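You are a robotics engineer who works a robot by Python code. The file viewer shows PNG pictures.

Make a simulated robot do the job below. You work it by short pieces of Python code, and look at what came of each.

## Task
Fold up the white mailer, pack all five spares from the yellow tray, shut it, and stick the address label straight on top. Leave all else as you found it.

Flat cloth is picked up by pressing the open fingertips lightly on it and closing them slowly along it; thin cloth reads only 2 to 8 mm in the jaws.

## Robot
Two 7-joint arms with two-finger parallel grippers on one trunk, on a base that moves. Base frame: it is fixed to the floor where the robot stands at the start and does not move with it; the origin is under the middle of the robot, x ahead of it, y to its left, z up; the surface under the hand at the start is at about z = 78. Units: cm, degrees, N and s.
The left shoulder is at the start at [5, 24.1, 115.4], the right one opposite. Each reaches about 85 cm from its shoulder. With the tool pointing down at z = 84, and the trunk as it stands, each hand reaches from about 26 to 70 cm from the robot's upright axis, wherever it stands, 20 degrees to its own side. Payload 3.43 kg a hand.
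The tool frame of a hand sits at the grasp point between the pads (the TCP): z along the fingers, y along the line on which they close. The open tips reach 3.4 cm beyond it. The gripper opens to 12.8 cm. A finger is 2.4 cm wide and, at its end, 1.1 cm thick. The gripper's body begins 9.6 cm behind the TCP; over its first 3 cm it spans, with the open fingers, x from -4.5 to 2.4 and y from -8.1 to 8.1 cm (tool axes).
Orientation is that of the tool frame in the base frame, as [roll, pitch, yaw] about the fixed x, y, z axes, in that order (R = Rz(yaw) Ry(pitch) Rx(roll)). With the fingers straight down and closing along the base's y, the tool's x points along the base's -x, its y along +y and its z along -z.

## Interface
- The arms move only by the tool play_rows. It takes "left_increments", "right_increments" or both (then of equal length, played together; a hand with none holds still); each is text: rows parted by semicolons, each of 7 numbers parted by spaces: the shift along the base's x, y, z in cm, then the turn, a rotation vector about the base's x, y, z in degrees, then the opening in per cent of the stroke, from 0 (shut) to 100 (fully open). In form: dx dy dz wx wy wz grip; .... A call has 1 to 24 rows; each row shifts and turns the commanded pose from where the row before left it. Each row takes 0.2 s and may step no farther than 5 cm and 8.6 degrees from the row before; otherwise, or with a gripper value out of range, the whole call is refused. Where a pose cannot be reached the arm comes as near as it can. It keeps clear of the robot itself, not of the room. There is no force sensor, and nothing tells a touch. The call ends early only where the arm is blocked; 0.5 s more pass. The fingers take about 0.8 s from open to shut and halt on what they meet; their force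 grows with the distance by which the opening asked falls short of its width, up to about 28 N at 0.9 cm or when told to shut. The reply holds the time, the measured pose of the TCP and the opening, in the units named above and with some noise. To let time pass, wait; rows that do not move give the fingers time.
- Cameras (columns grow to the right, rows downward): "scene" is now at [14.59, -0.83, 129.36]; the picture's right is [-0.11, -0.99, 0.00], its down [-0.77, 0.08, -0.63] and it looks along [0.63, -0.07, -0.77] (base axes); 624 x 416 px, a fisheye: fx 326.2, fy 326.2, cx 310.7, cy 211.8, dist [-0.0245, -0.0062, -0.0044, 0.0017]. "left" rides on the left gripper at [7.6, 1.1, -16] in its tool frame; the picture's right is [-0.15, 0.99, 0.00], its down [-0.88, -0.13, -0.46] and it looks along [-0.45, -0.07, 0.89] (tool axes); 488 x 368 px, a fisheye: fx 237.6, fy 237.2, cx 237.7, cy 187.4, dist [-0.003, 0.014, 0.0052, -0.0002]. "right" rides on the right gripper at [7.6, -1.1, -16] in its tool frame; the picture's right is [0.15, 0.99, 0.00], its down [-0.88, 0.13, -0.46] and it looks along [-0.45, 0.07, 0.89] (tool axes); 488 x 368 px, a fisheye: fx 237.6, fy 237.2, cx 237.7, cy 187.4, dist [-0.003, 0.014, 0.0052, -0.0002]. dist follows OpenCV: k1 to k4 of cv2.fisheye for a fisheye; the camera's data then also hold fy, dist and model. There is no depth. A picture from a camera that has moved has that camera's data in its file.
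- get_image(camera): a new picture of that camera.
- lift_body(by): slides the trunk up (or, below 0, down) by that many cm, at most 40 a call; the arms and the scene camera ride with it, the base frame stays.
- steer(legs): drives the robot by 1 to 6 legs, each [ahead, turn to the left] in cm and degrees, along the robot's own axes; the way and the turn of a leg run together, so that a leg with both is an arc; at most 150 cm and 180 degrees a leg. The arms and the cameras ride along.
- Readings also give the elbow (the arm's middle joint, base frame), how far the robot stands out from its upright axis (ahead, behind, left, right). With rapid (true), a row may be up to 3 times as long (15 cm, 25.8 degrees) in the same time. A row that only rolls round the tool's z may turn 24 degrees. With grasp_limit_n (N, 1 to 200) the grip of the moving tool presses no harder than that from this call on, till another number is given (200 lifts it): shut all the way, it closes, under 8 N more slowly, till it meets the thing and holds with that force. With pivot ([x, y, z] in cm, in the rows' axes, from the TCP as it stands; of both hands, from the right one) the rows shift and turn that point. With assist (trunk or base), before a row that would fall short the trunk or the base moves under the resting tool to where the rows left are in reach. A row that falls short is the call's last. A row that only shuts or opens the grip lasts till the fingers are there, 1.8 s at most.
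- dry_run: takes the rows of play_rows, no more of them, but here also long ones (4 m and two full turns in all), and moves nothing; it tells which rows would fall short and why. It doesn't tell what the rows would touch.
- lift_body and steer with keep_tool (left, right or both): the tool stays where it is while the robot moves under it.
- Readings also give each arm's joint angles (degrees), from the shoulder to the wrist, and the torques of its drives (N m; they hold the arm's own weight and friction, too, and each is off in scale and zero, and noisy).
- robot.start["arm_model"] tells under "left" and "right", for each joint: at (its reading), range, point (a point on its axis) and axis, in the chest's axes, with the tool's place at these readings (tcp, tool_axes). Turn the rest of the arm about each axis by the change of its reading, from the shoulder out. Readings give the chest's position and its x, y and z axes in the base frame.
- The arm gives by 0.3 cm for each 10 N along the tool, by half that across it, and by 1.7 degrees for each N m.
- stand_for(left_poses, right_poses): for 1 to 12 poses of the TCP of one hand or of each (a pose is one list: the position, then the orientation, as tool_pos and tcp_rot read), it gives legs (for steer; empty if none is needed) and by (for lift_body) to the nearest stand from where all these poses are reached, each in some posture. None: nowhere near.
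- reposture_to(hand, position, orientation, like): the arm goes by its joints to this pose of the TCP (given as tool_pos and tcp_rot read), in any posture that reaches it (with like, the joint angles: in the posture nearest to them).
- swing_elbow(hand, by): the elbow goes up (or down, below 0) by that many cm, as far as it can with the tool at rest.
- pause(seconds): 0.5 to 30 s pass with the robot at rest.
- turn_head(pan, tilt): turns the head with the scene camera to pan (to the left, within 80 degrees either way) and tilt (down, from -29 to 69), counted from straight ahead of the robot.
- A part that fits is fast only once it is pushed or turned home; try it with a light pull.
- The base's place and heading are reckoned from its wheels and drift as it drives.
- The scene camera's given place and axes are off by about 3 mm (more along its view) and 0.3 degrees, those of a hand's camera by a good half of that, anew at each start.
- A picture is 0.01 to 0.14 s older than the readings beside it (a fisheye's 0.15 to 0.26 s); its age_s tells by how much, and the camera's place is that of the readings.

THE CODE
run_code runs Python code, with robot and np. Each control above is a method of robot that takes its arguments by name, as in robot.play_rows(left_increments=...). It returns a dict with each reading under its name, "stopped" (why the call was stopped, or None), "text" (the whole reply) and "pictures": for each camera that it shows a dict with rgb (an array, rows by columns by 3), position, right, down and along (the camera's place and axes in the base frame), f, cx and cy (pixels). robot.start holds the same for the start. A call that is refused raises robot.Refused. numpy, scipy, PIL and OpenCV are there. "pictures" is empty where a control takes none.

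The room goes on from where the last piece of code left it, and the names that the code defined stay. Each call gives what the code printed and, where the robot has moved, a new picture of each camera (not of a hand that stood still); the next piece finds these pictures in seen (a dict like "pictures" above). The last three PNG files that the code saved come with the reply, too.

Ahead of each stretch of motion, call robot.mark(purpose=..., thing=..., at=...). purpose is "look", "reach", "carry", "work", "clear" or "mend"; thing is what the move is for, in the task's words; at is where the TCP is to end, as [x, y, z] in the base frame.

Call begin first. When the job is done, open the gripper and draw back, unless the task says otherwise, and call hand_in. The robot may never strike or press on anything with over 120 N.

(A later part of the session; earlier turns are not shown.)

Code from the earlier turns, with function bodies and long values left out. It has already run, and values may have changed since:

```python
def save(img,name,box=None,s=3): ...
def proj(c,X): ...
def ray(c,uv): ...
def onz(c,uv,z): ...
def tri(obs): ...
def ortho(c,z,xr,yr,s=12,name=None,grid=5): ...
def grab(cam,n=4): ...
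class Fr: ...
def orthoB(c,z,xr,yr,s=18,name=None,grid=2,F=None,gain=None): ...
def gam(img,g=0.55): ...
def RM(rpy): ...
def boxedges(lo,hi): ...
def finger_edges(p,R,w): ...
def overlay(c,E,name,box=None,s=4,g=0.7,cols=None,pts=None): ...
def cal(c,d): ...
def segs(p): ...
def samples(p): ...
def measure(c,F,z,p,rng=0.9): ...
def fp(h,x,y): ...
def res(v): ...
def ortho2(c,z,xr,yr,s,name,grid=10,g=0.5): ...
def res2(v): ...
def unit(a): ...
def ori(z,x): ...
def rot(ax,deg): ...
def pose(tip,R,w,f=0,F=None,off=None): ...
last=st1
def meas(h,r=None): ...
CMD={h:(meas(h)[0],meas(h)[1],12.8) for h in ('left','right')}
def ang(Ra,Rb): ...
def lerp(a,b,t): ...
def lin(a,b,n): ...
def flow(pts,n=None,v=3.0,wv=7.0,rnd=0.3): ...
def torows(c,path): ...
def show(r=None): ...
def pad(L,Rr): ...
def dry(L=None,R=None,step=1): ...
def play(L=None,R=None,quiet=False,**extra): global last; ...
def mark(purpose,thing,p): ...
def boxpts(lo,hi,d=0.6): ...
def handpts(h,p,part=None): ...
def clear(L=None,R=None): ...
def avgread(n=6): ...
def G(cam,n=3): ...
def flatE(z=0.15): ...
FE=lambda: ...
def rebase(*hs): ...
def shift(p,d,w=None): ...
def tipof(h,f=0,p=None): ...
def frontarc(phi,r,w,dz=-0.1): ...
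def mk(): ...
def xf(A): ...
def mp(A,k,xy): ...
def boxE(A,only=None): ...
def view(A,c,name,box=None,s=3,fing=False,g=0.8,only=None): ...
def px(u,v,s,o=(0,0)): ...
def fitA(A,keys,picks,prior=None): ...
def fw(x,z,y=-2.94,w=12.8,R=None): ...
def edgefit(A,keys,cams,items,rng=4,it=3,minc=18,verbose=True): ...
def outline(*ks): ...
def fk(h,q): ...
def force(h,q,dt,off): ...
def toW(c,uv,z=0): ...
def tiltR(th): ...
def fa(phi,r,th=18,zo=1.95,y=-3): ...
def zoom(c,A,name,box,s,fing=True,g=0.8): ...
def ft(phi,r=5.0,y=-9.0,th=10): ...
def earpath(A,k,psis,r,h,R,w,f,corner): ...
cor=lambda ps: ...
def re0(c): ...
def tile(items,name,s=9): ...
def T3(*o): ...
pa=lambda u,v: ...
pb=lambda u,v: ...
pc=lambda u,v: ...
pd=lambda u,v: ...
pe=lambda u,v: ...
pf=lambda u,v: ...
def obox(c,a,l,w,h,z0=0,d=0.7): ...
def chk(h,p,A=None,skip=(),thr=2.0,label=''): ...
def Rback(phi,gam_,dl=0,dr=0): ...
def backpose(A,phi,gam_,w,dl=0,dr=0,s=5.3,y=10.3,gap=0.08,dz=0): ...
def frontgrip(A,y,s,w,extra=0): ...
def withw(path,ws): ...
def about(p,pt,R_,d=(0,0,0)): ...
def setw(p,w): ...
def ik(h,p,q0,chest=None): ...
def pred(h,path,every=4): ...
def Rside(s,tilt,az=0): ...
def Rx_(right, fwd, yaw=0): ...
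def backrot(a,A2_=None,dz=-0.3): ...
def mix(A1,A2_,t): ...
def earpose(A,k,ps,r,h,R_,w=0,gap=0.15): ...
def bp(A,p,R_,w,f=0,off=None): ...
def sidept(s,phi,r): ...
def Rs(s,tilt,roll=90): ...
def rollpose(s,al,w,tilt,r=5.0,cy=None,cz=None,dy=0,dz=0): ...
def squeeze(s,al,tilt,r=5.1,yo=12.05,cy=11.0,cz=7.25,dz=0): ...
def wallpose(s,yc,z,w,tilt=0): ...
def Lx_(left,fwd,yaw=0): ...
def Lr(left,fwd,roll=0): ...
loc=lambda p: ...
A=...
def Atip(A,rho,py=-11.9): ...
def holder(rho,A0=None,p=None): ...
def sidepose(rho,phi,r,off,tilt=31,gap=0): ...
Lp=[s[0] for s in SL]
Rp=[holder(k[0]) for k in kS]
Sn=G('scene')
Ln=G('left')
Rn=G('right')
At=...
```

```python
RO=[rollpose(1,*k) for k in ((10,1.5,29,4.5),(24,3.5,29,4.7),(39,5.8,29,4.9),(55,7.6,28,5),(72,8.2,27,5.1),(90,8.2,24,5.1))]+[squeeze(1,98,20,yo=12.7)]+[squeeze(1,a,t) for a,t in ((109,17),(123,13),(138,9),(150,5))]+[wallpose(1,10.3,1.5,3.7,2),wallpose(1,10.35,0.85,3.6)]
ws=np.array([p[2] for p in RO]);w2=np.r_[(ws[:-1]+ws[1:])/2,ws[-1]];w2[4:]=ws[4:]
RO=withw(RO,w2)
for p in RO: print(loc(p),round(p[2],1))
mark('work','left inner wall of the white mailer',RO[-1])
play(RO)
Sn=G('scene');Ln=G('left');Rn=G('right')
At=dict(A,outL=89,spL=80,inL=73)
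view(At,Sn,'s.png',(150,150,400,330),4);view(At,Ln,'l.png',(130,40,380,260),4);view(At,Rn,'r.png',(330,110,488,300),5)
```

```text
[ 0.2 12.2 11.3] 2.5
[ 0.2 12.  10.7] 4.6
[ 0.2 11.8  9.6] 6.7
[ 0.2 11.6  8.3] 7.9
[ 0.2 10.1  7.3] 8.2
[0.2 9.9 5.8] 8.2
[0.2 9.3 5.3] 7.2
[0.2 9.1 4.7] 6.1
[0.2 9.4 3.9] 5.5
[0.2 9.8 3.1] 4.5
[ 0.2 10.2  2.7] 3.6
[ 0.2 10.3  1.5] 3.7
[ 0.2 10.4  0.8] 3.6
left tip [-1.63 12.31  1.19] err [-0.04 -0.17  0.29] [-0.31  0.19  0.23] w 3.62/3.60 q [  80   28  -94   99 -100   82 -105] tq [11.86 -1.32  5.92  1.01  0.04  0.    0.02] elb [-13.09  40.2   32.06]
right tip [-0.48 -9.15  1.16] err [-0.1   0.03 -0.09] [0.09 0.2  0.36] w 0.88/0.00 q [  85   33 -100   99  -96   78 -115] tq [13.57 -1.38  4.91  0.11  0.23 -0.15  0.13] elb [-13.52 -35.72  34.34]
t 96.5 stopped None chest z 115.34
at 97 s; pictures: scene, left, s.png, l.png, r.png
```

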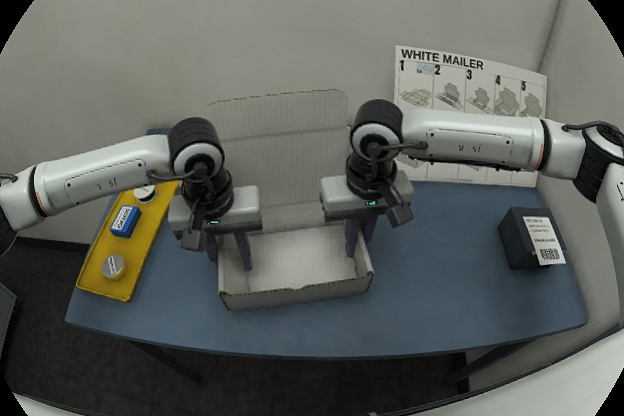

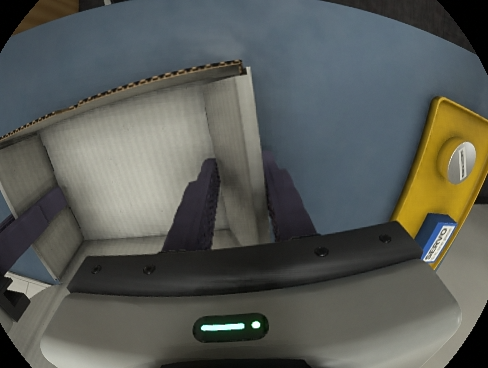

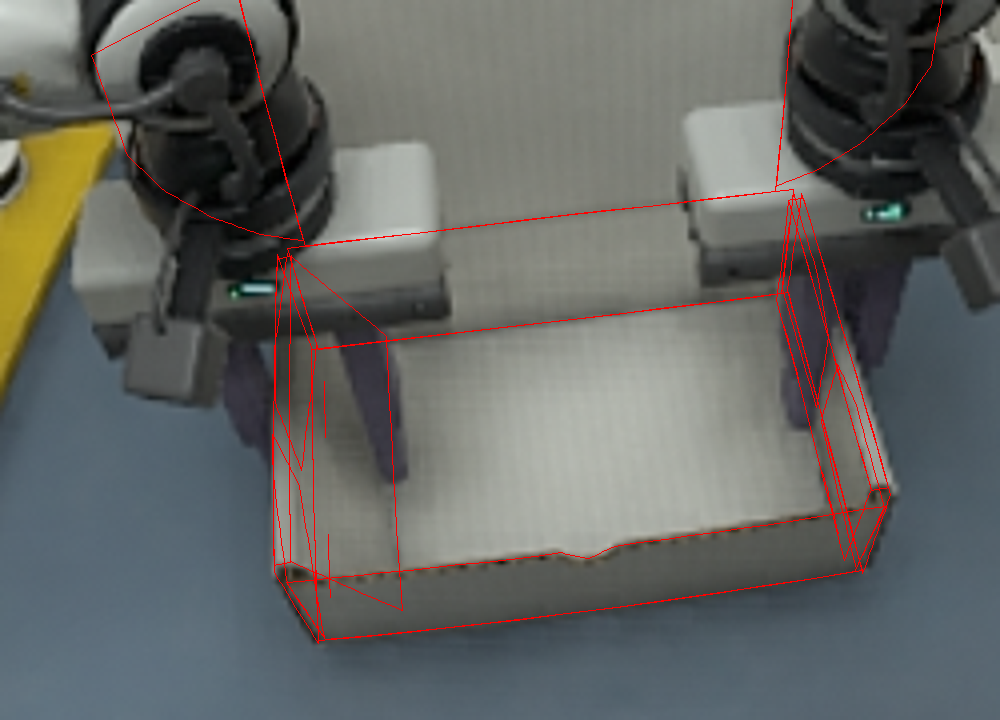

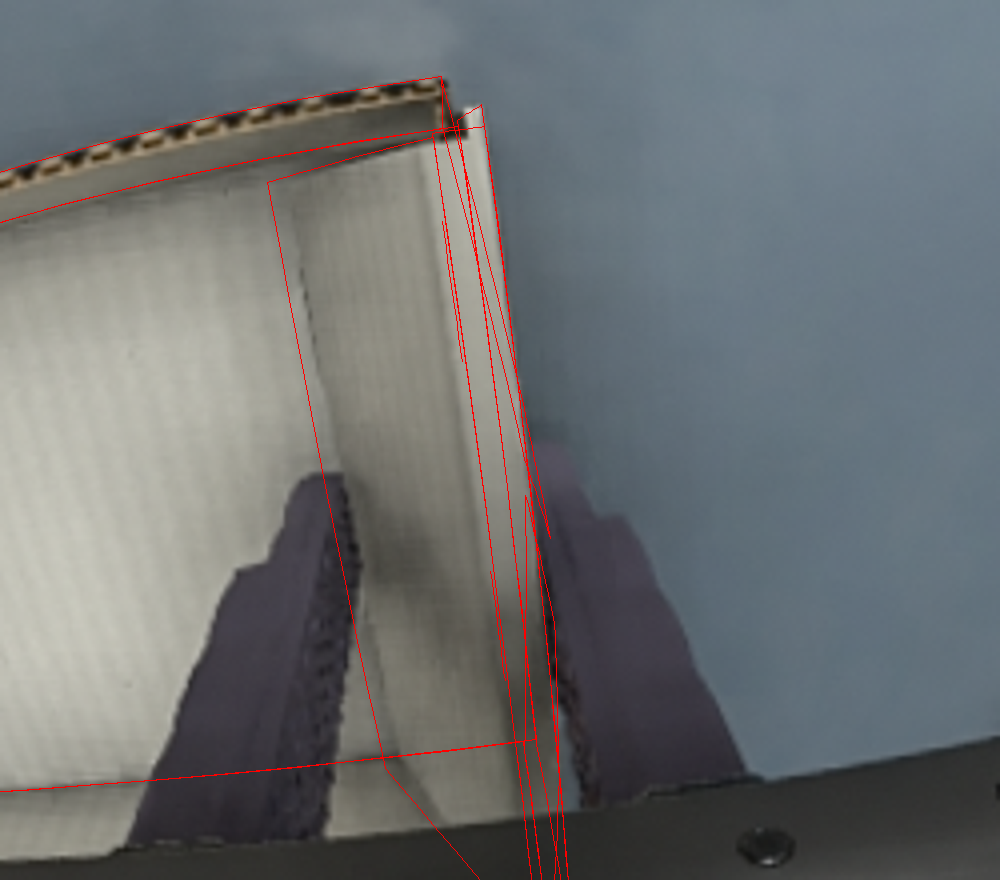

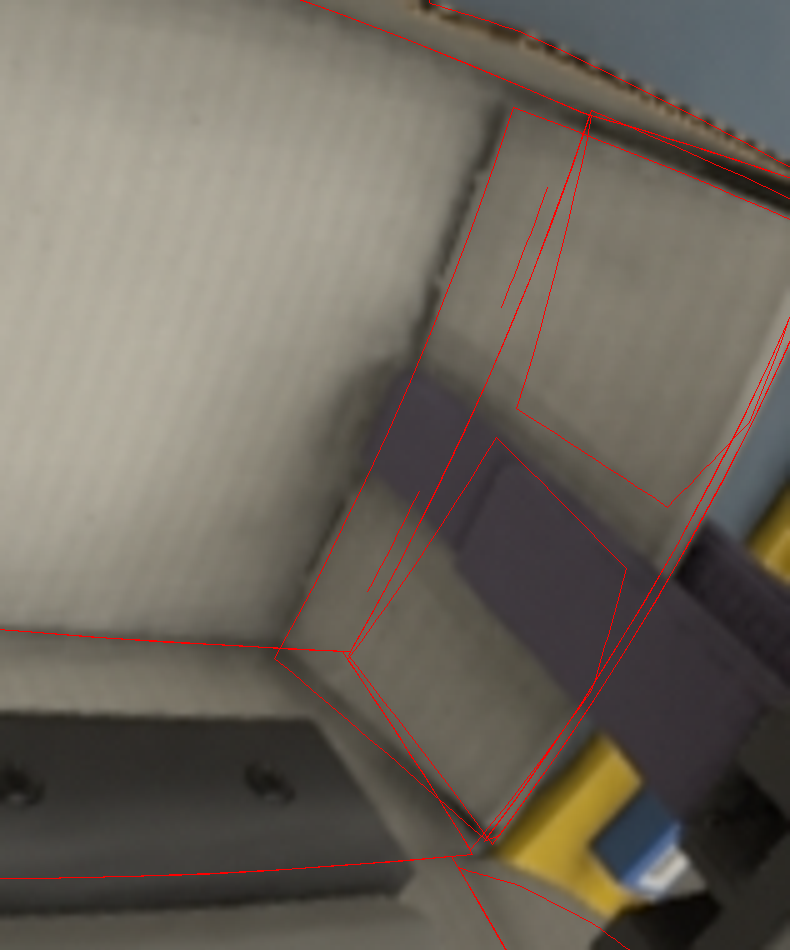

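```python
SQ=[wallpose(1,10.45,0.55,3.2),wallpose(1,10.85,0.55,2.2),wallpose(1,11.25,0.6,1.2),wallpose(1,11.5,0.7,0.3),wallpose(1,11.55,0.7,0),wallpose(1,11.55,0.7,0),wallpose(1,11.55,0.7,0)]
mark('work','left inner wall of the white mailer',SQ[-1])
play(SQ)
Sn=G('scene',6);Ln=G('left',6);Rn=G('right',6)
save(gam(Sn['rgb'].astype(float),0.8),'s.png',(190,200,290,320),8)
save(gam(Ln['rgb'].astype(float),0.8),'l.png',(180,50,300,270),4.5)
save(gam(Rn['rgb'].astype(float),0.7),'r.png',(380,120,488,300),6)
```

```text
left tip [-1.62 13.6   0.95] err [ 0.01 -0.1   0.2 ] [ 0.1  -0.09  0.33] w 0.86/0.00 q [  80   29  -95  100 -100   82 -106] tq [12.06 -2.31  5.9   1.39  0.16 -0.43 -0.04] elb [-13.09  41.07  32.01]
right tip [-0.56 -9.34  1.17] err [-0.19 -0.15 -0.08] [-0.    0.1   0.26] w 0.88/0.00 q [  85   33 -100   99  -96   78 -116] tq [13.65 -3.29  5.37  1.08  0.38 -1.11  0.27] elb [-13.52 -35.72  34.34]
t 98.7 stopped None chest z 115.35
at 99 s; pictures: scene, left, s.png, l.png, r.png
```

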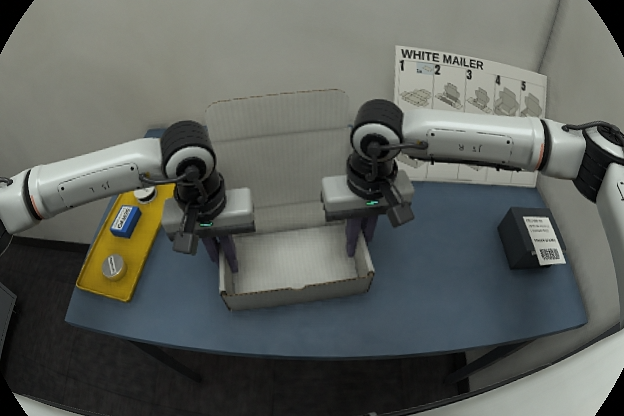

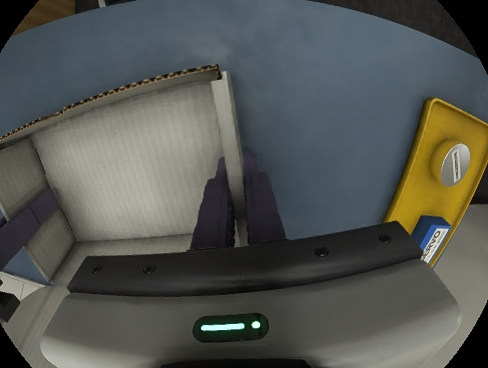

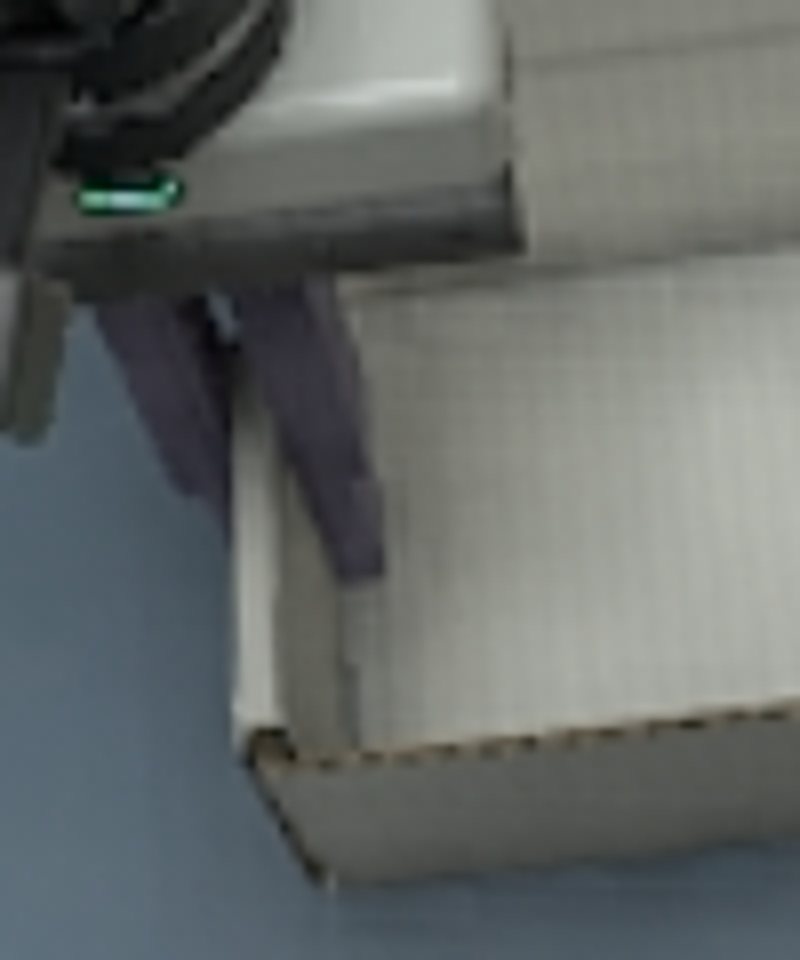

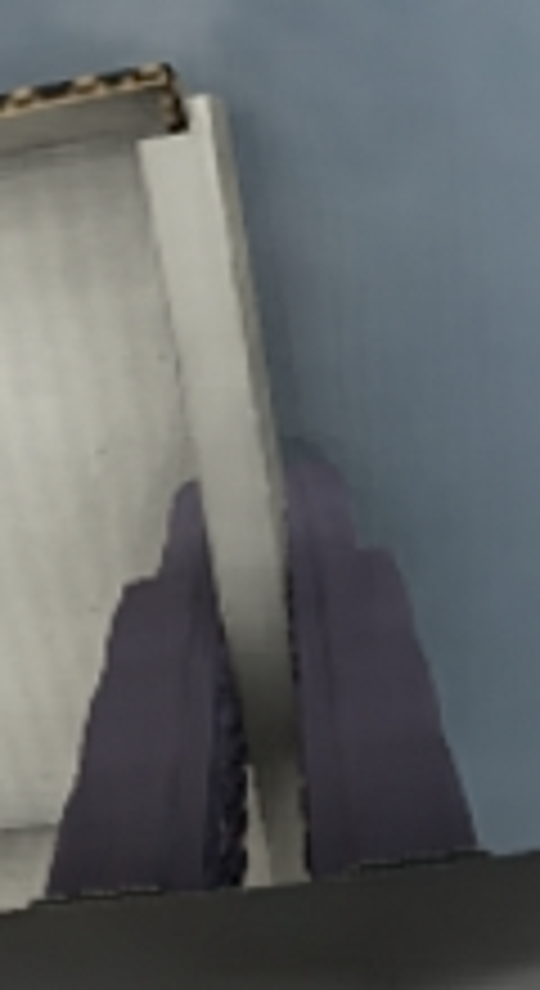

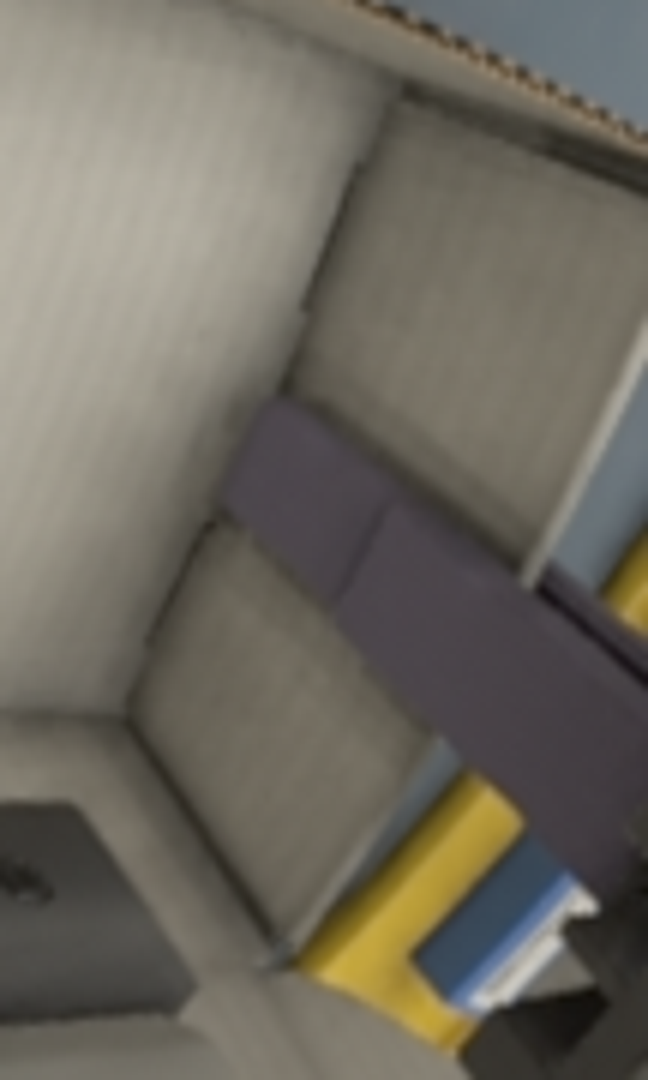

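```python
tq0=np.array(last['left_joint torques'])
base_L=CMD['left']
PD=[shift(base_L,[0,0,-d]) for d in (0.0,0.3,0.6,0.9,1.0)]
mark('work','left side wall tabs of the white mailer',PD[-1])
play(PD,grasp_limit_n=12)
print(force('left',last['left_joint angles'],np.array(last['left_joint torques'])-tq0,[0,0,3.4]))
S2=G('scene',6);L2=G('left',6);R2=G('right',6)
a=gam(Rn['rgb'].astype(float),0.7)[120:300,380:488];b=gam(R2['rgb'].astype(float),0.7)[120:300,380:488]
save(np.hstack([a,b]),'r.png',None,5.5)
a=gam(Sn['rgb'].astype(float),0.8)[230:320,200:270];b=gam(S2['rgb'].astype(float),0.8)[230:320,200:270]
save(np.hstack([a,b]),'s.png',None,8)
```

```text
left tip [-1.62 13.6   0.7 ] err [-0.02 -0.08  0.95] [-0.17 -0.61  0.33] w 0.97/0.00 q [  80   30  -95  100 -101   82 -106] tq [ 6.16 -2.17  1.77  0.27 -0.12 -0.68 -0.23] elb [-13.32  41.09  32.17]
right tip [-0.59 -9.33  1.22] err [-0.22 -0.14 -0.03] [-0.    0.1   0.16] w 0.88/0.00 q [  85   33 -100   99  -96   78 -116] tq [13.57 -2.26  5.37  1.2   0.39 -1.07  0.21] elb [-13.52 -35.72  34.34]
t 99.9 stopped None chest z 115.29
(array([  1.4 ,  -0.65, -15.76]), array([-0.27, -0.14,  0.34, -0.02, -0.01,  0.02, -0.19]))
at 100 s; pictures: scene, r.png, s.png
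```

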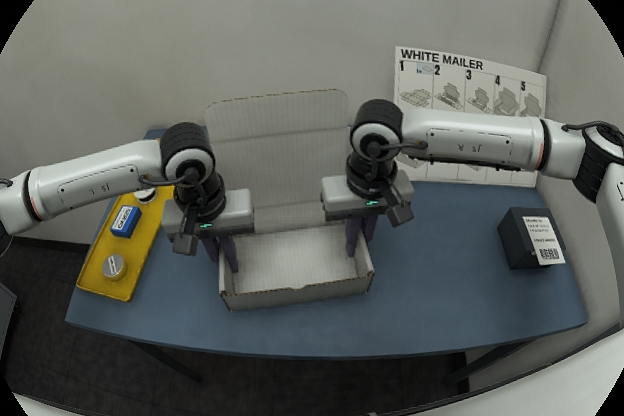

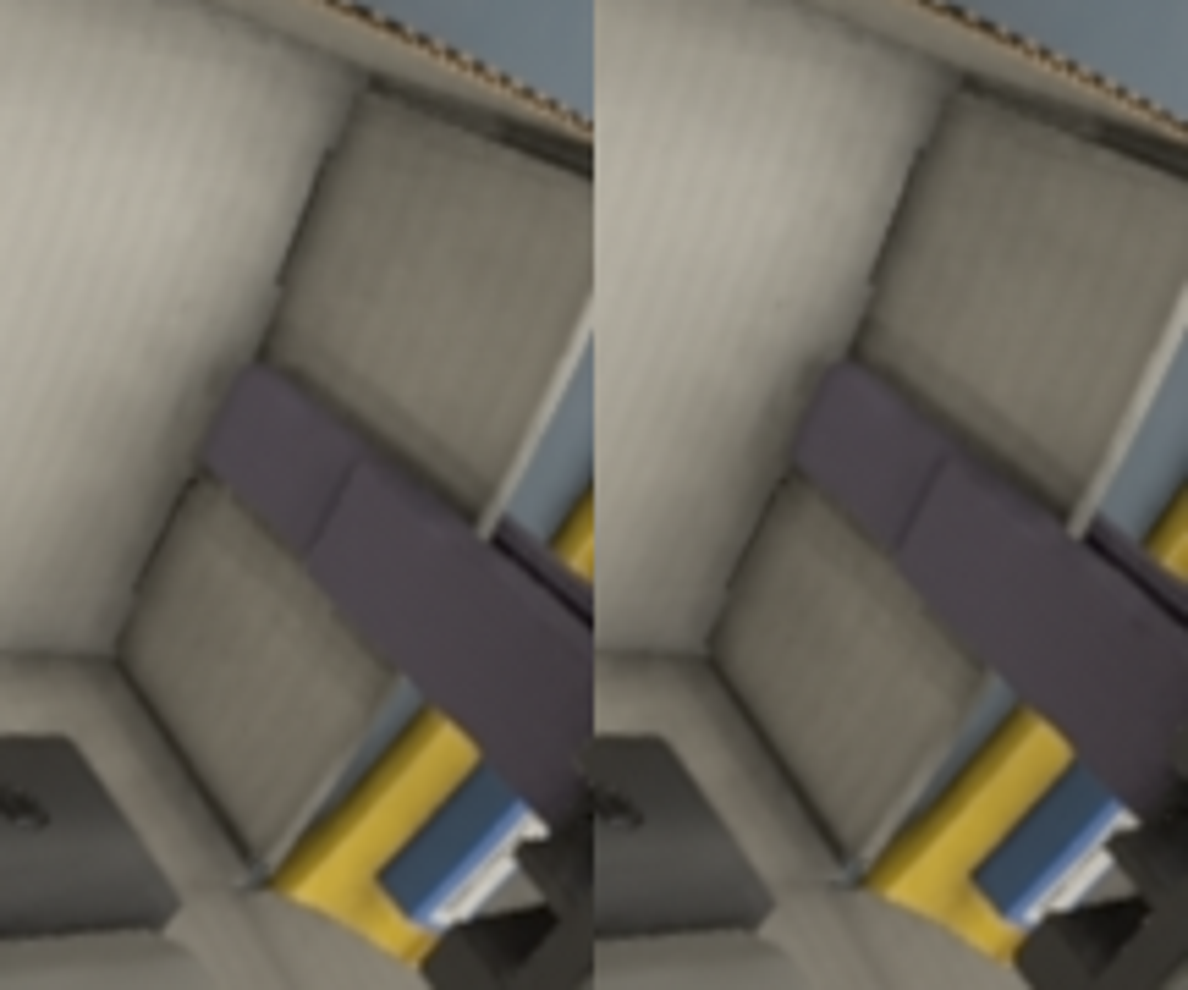

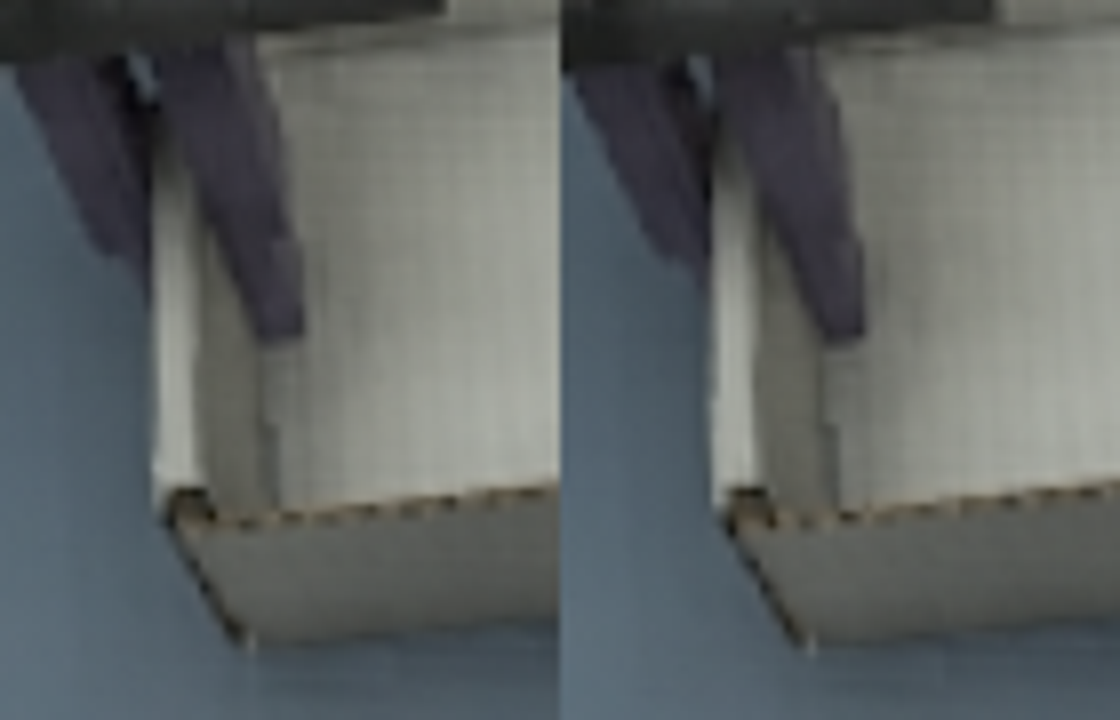

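```python
A.update(outL=90,spL=90,inL=90,feL=90,beL=90)
def panelpose(A,k,xy,zdir,xdir,w,lift=0):
    T=xf(A)[k];return pose(T[0]@np.r_[xy,lift]+T[1],T[0]@ori(zdir,xdir),w)
def wingpose(A,s,w,g=24,u=10.3,d=3.8,back=0):
    c,sn=np.cos(np.radians(g)),np.sin(np.radians(g));out=np.array([-sn,s*c,0])
    return panelpose(A,'wingL' if s>0 else 'wingR',(14.84+u+back*c,s*(10.61+d+back*sn)),[-c,-s*sn,0],out if s<0 else -out,w)
def tuckpose(A,w,g=20,r=3.2,y=7.5,back=0,cam=1):
    c,sn=np.cos(np.radians(g)),np.sin(np.radians(g))
    return panelpose(A,'tuck',(29.69+r+back*sn,y+back*c),[-sn,-c,0],np.array([c,-sn,0])*cam,w)
def Xpath(B):
    st=[dict(B,wingL=a,wingR=a,lid=l) for a,l in ((0,0),(16,0),(32,0),(48,0),(64,3),(80,8),(92,15),(96,25),(96,37),(96,50))]
    return [wingpose(a,1,0) for a in st],[wingpose(a,-1,0) for a in st],st
for dx in (-1.3,5):
    B=dict(A,dx=dx,back=89,tuck=50);XL,XR,st=Xpath(B);print('dx',dx)
    pred('left',lin(CMD['left'],XL[0],10)+XL,3);pred('right',lin(CMD['right'],XR[0],10)+XR,3)
    for i in (0,5,9): chk('right',XR[i],st[i],skip=('wingR',),thr=4,label='R%d'%i);chk('left',XL[i],st[i],skip=('wingL',),thr=4,label='L%d'%i)
    clear(XL,XR)
    r=robot.dry_run(left_increments=torows(CMD['left'],[shift(CMD['left'],[0,3,15])]+XL),right_increments=torows(CMD['right'],[shift(CMD['right'],[0,-3,15])]+XR));print(r['text'][:900])
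print({k:last[k] for k in last if 'stand' in k or 'out' in k})
```

```text
dx -1.3
left 0 [  80   31  -93   97  -97   82 -102] elbow [-13.6  41.6  32.3] 0.00
left 3 [ 82  35 -86  93 -87  84 -85] elbow [-14.4  43.6  33.7] 0.00
left 6 [ 85  39 -81  89 -80  85 -65] elbow [-15.5  45.4  35.2] 0.00
left 9 [ 88  43 -78  87 -75  84 -42] elbow [-16.7  47.1  36.8] 0.00
left 12 [ 91  49 -82 108 -87  75   4] elbow [-19.   49.6  37.9] 0.00
left 15 [  96   37  -90  127 -115   87   83] elbow [-15.1  44.8  39.9] 0.00
left 18 [  87   16 -115  140 -157  116  131] elbow [-10.5  34.3  35.1] 0.00
left 19 [  81    6 -130  134 -174  128  140] elbow [-10.4  29.4  30.9] 0.00
right 0 [  86   35  -98  100  -96   78 -125] elbow [-14.  -36.7  35.1] 0.00
right 3 [  89   41  -94  100  -90   75 -159] elbow [-15.8 -39.5  36.6] 0.00
right 6 [  90   44  -88   94  -80   77 -196] elbow [-16.9 -40.8  37.3] 0.00
right 9 [  91   42  -82   81  -71   85 -233] elbow [-16.2 -39.9  37.9] 0.00
right 12 [  94   51  -86  103  -82   73 -188] elbow [-19.4 -43.4  38.9] 0.00
right 15 [ 100   45  -94  128 -113   79 -107] elbow [-17.4 -41.   41.1] 0.00
right 18 [  88   28 -118  145 -166  108  -57] elbow [-12.5 -33.8  35.3] 0.00
right 19 [  80   20 -133  140 -190  120  -50] elbow [-11.7 -29.9  30.5] 0.00
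R0 f: lid 2.7 | b: 
L0 f: lid 2.7 | b: 
R5 f: tuck 1.6 lid 2.7 | b: tuck 3.8
L5 f: tuck 1.6 lid 2.7 | b: tuck 3.8
R9 f: tuck 1.0 lid 2.6 inR 2.7 spR 2.7 outR 2.7 feR 2.8 | b: tuck 3.2
L9 f: tuck 1.0 lid 2.6 spL 2.7 inL 2.7 outL 2.7 feL 2.8 | b: tuck 3.2
hand-hand [26.6 25.8 23.6 19.  14.2  9.9  6.5  4.7  4.7  4.7] body over table L 10.2 R 6.6
left hand would fall short: row 11 (row 11: the arm would meet the robot's body; short by 1.8 cm and 7.0 degrees; no clear posture reaches the last pose from here; it does with the base -10.0 cm ahead and 0.0 to the left; it does with the tool turned by [-7.0, 13.0, -1.0] degrees about the base axes; with assist the robot looks for a place from which the rows are in reach)
right hand would fall short: row 2, 3, 4, 5, 10, 11 (row 2: joint 7 at its end (1 is at the shoulder); short by 3.9 cm and 46.0 degrees; no clear posture reaches the last pose from here; it does with the base -10.0 cm ahead and 0.0 to the left; it does with the tool turned by [-7.0, 10.0, -9.0] degrees about the base axes; with assist the robot looks for a place from which the rows are in reach)
dx 5
left 0 [  80   30  -93   96  -97   82 -103] elbow [-13.4  41.4  32.3] 0.00
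left 3 [ 82  32 -86  86 -87  85 -89] elbow [-13.6  42.3  33.8] 0.00
left 6 [ 85  33 -81  76 -80  86 -72] elbow [-13.7  42.6  35.4] 0.00
left 9 [ 89  33 -78  67 -75  86 -53] elbow [-13.6  42.6  37.2] 0.00
left 12 [ 91  42 -82  91 -86  75  -6] elbow [-16.3  46.6  38. ] 0.00
left 15 [  96   35  -92  114 -114   81   73] elbow [-14.5  43.8  40.2] 0.00
left 18 [  88   22 -112  131 -159  104  122] elbow [-11.4  37.5  35.7] 0.00
left 19 [  82   15 -125  128 -178  114  131] elbow [-10.9  34.   31.8] 0.00
right 0 [  86   34  -98   98  -95   78 -126] elbow [-13.9 -36.4  35.1] 0.00
right 3 [  89   38  -94   93  -89   76 -163] elbow [-15.  -38.3  36.5] 0.00
right 6 [  90   38  -87   81  -80   78 -203] elbow [-14.9 -38.2  37.2] 0.00
right 9 [  91   30  -82   58  -72   89 -244] elbow [-12.8 -34.6  38.1] 0.00
right 12 [  93   42  -86   86  -80   75 -197] elbow [-16.3 -40.1  38.8] 0.00
right 15 [ 100   41  -96  114 -111   74 -116] elbow [-16.2 -39.5  41.2] 0.00
right 18 [  89   33 -114  135 -165   94  -64] elbow [-13.7 -36.2  35.9] 0.00
right 19 [  80   28 -126  132 -190  105  -56] elbow [-13.1 -33.9  31.3] 0.00
R0 f: lid 2.7 | b: 
L0 f: lid 2.7 | b: 
R5 f: tuck 1.6 lid 2.7 | b: tuck 3.8
L5 f: tuck 1.6 lid 2.7 | b: tuck 3.8
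R9 f: tuck 1.0 lid 2.6 inR 2.7 spR 2.7 outR 2.7 feR 2.8 | b: tuck 3.2
L9 f: tuck 1.0 lid 2.6 spL 2.7 inL 2.7 outL 2.7 feL 2.8 | b: tuck 3.2
hand-hand [26.6 25.8 23.6 19.  14.2  9.9  6.5  4.7  4.7  4.7] body over table L 10.2 R 6.6
right hand would fall short: row 2, 3, 4, 5, 11 (row 2: joint 7 at its end (1 is at the shoulder); short by 7.5 cm and 49.0 degrees; another posture of the arm reaches the last pose; with assist the robot looks for a place from which the rows are in reach)
{"left joints allow a turn about the tool's z of": [60.0, -290.0], 'stands out': [49.6, 28.0, 43.6, 45.6]}
at 100 s; pictures: scene
```

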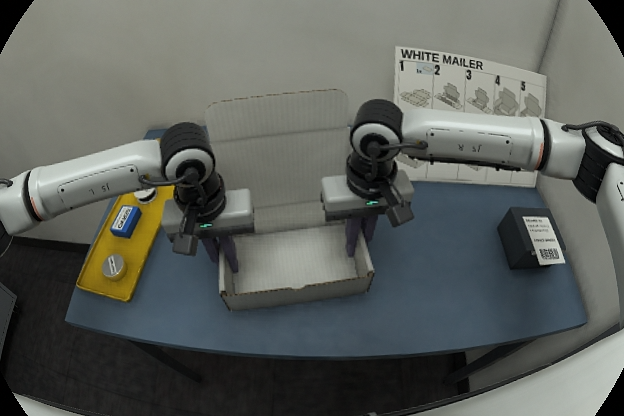

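```python
UL=[setw(base_L,1.8),setw(base_L,2.8)]+[wallpose(1,11.5,z,w) for z,w in ((2.0,2.8),(4.6,2.8),(7.4,2.8),(8.7,2.2),(8.9,0.6),(8.9,0),(8.9,0))]
UR=[setw(CMD['right'],1.8),setw(CMD['right'],2.8)]+[wallpose(-1,11.4,z,w) for z,w in ((2.4,2.8),(4.9,2.8),(7.6,2.8),(8.9,2.2),(9.1,0.6),(9.1,0),(9.1,0))]
mark('reach','tops of both side walls of the white mailer',UL[-1])
play(UL,UR,grasp_limit_n=200)
Sn=G('scene',6);Ln=G('left',6);Rn=G('right',6)
A=edgefit(A,['dx','dy','yaw','front','back'],[Sn,Ln,Rn],outline('front','tuck','wingL','wingR','base'))
view(A,Sn,'s.png',(150,150,420,330),4);view(A,Ln,'l.png',None,2);view(A,Rn,'r.png',None,2)
```

```text
left tip [-1.92 13.48  9.2 ] err [-0.29 -0.15  0.25] [-0.2  -0.01  0.13] w 0.02/0.00 q [  88   30  -89  103  -92   90 -105] tq [14.07  0.29  6.63  0.58 -0.01  0.15 -0.11] elb [-12.87  41.49  36.34]
right tip [-0.64 -9.34  9.12] err [-0.07 -0.13 -0.03] [0.3  0.01 0.33] w 0.00/0.00 q [  92   34  -94  102  -89   86 -115] tq [13.25 -0.67  4.94 -1.1   0.11 -0.01  0.22] elb [-13.81 -36.63  37.74]
t 102.3 stopped None chest z 115.36
{'dx': -1.52, 'yaw': 2.34, 'dy': 2.54, 'dz': 0, 'front': 87.41, 'ry': 0, 'feL': 90, 'feR': 90, 'back': 86.62, 'rx': 0, 'lid': 0, 'beL': 90, 'beR': 90, 'outR': 90, 'spR': 90, 'inR': 90, 'outL': 90, 'spL': 90, 'inL': 90} 28 med res 0.30
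at 102 s; pictures: scene, right, left, s.png, l.png, r.png
```

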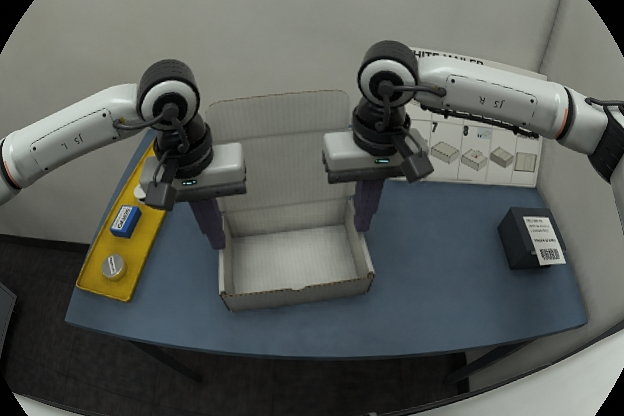

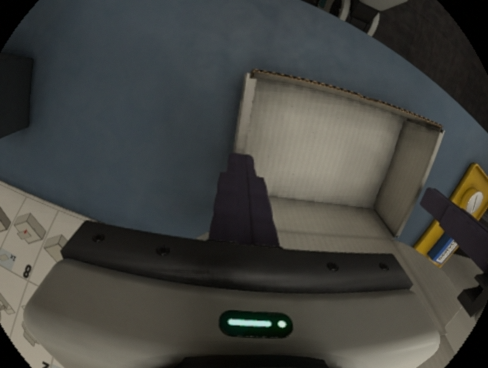

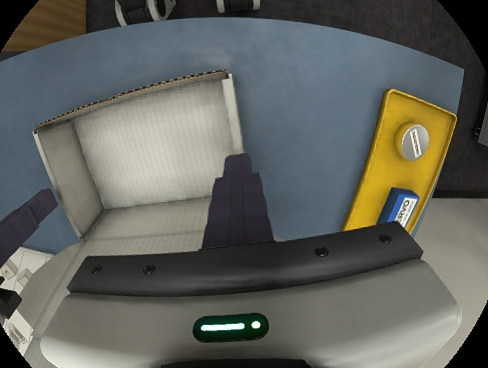

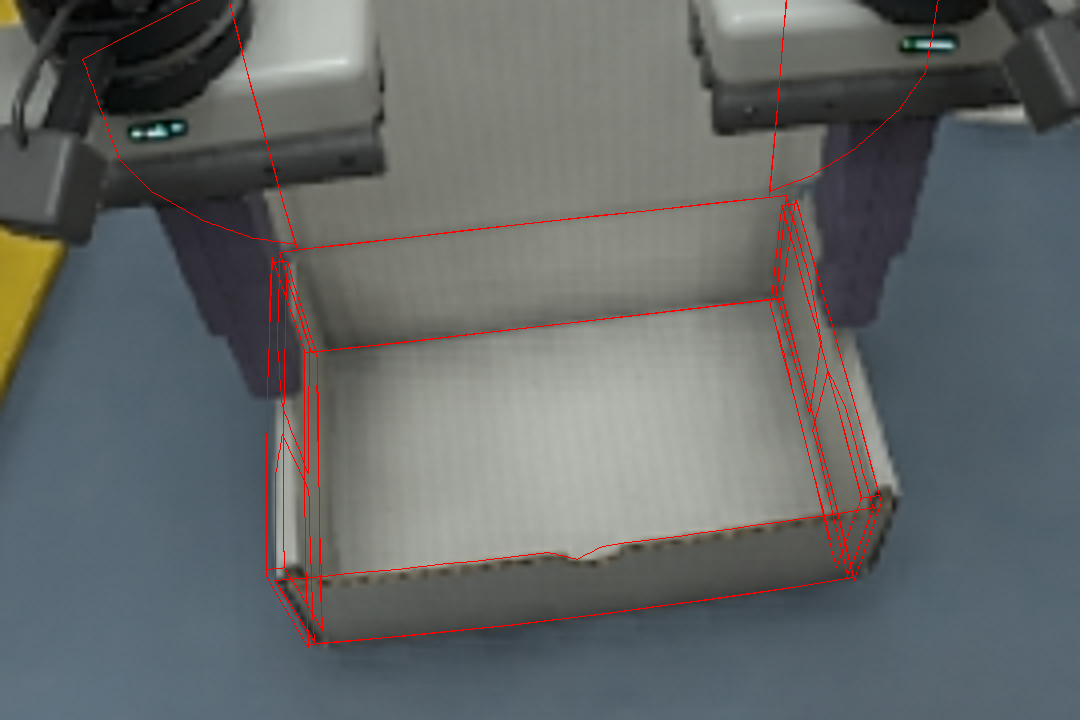

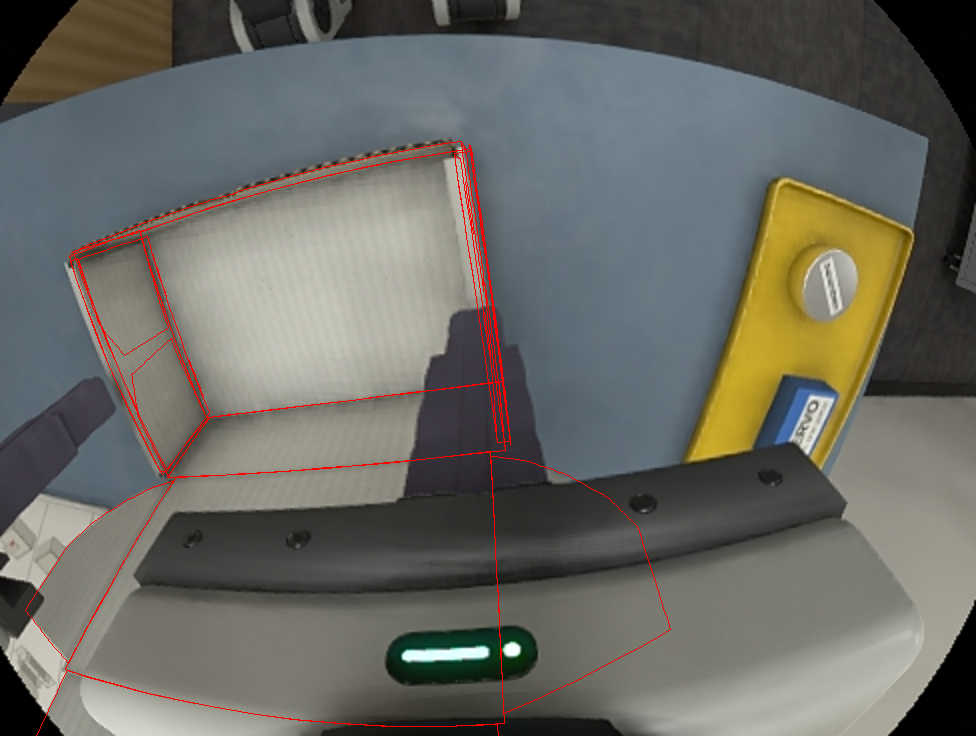

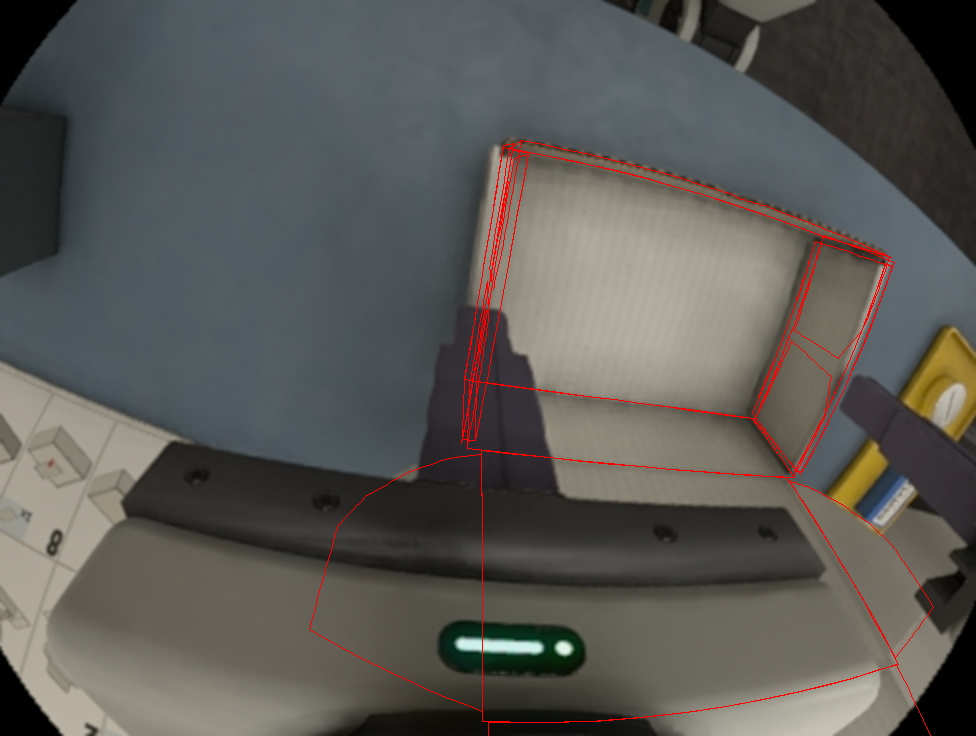

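```python
A.update(dx=-1.35,dy=2.1,yaw=2.55,front=86,back=86.8)
tqL=np.array(last['left_joint torques']);tqR=np.array(last['right_joint torques'])
PL=[shift(CMD['left'],[0.1*i,0.03*i,-d]) for i,d in enumerate((0.9,1.7,2.3,2.5))]
PR=[shift(CMD['right'],[0,0.03*i,-d]) for i,d in enumerate((0.9,1.7,2.3,2.5))]
mark('work','tops of both side walls of the white mailer',PL[-1])
play(PL,PR)
print(force('left',last['left_joint angles'],np.array(last['left_joint torques'])-tqL,[0,0,3.4])[0],force('right',last['right_joint angles'],np.array(last['right_joint torques'])-tqR,[0,0,3.4])[0])
S2=G('scene',6);L2=G('left',6);R2=G('right',6)
save(np.hstack([gam(c['rgb'].astype(float),0.7)[110:245,370:450] for c in (Rn,R2)]),'r.png',None,7)
save(np.hstack([gam(c['rgb'].astype(float),0.7)[110:245,25:110] for c in (Ln,L2)]),'l.png',None,7)
save(np.vstack([gam(c['rgb'].astype(float),0.8)[225:315,205:385] for c in (Sn,S2)]),'s.png',None,6)
```

```text
left tip [-1.72 13.53  7.49] err [-0.38 -0.18  1.04] [-0.5   0.08  0.13] w 0.02/0.00 q [  86   30  -90  102  -94   88 -106] tq [ 6.72  1.05  1.19 -1.11 -1.14 -0.25 -0.13] elb [-13.12  41.45  35.6 ]
right tip [-0.73 -9.19  7.5 ] err [-0.19 -0.07  0.85] [ 0.32 -0.48  0.33] w 0.00/0.00 q [  90   34  -95  102  -91   84 -115] tq [ 6.01 -3.06  1.1   0.05  0.53 -0.61  0.21] elb [-13.52 -36.51  37.03]
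t 103.4 stopped None chest z 115.4
[  4.4   -0.31 -21.14] [ -0.83   3.16 -16.17]
at 103 s; pictures: scene, right, left, r.png, l.png, s.png
```

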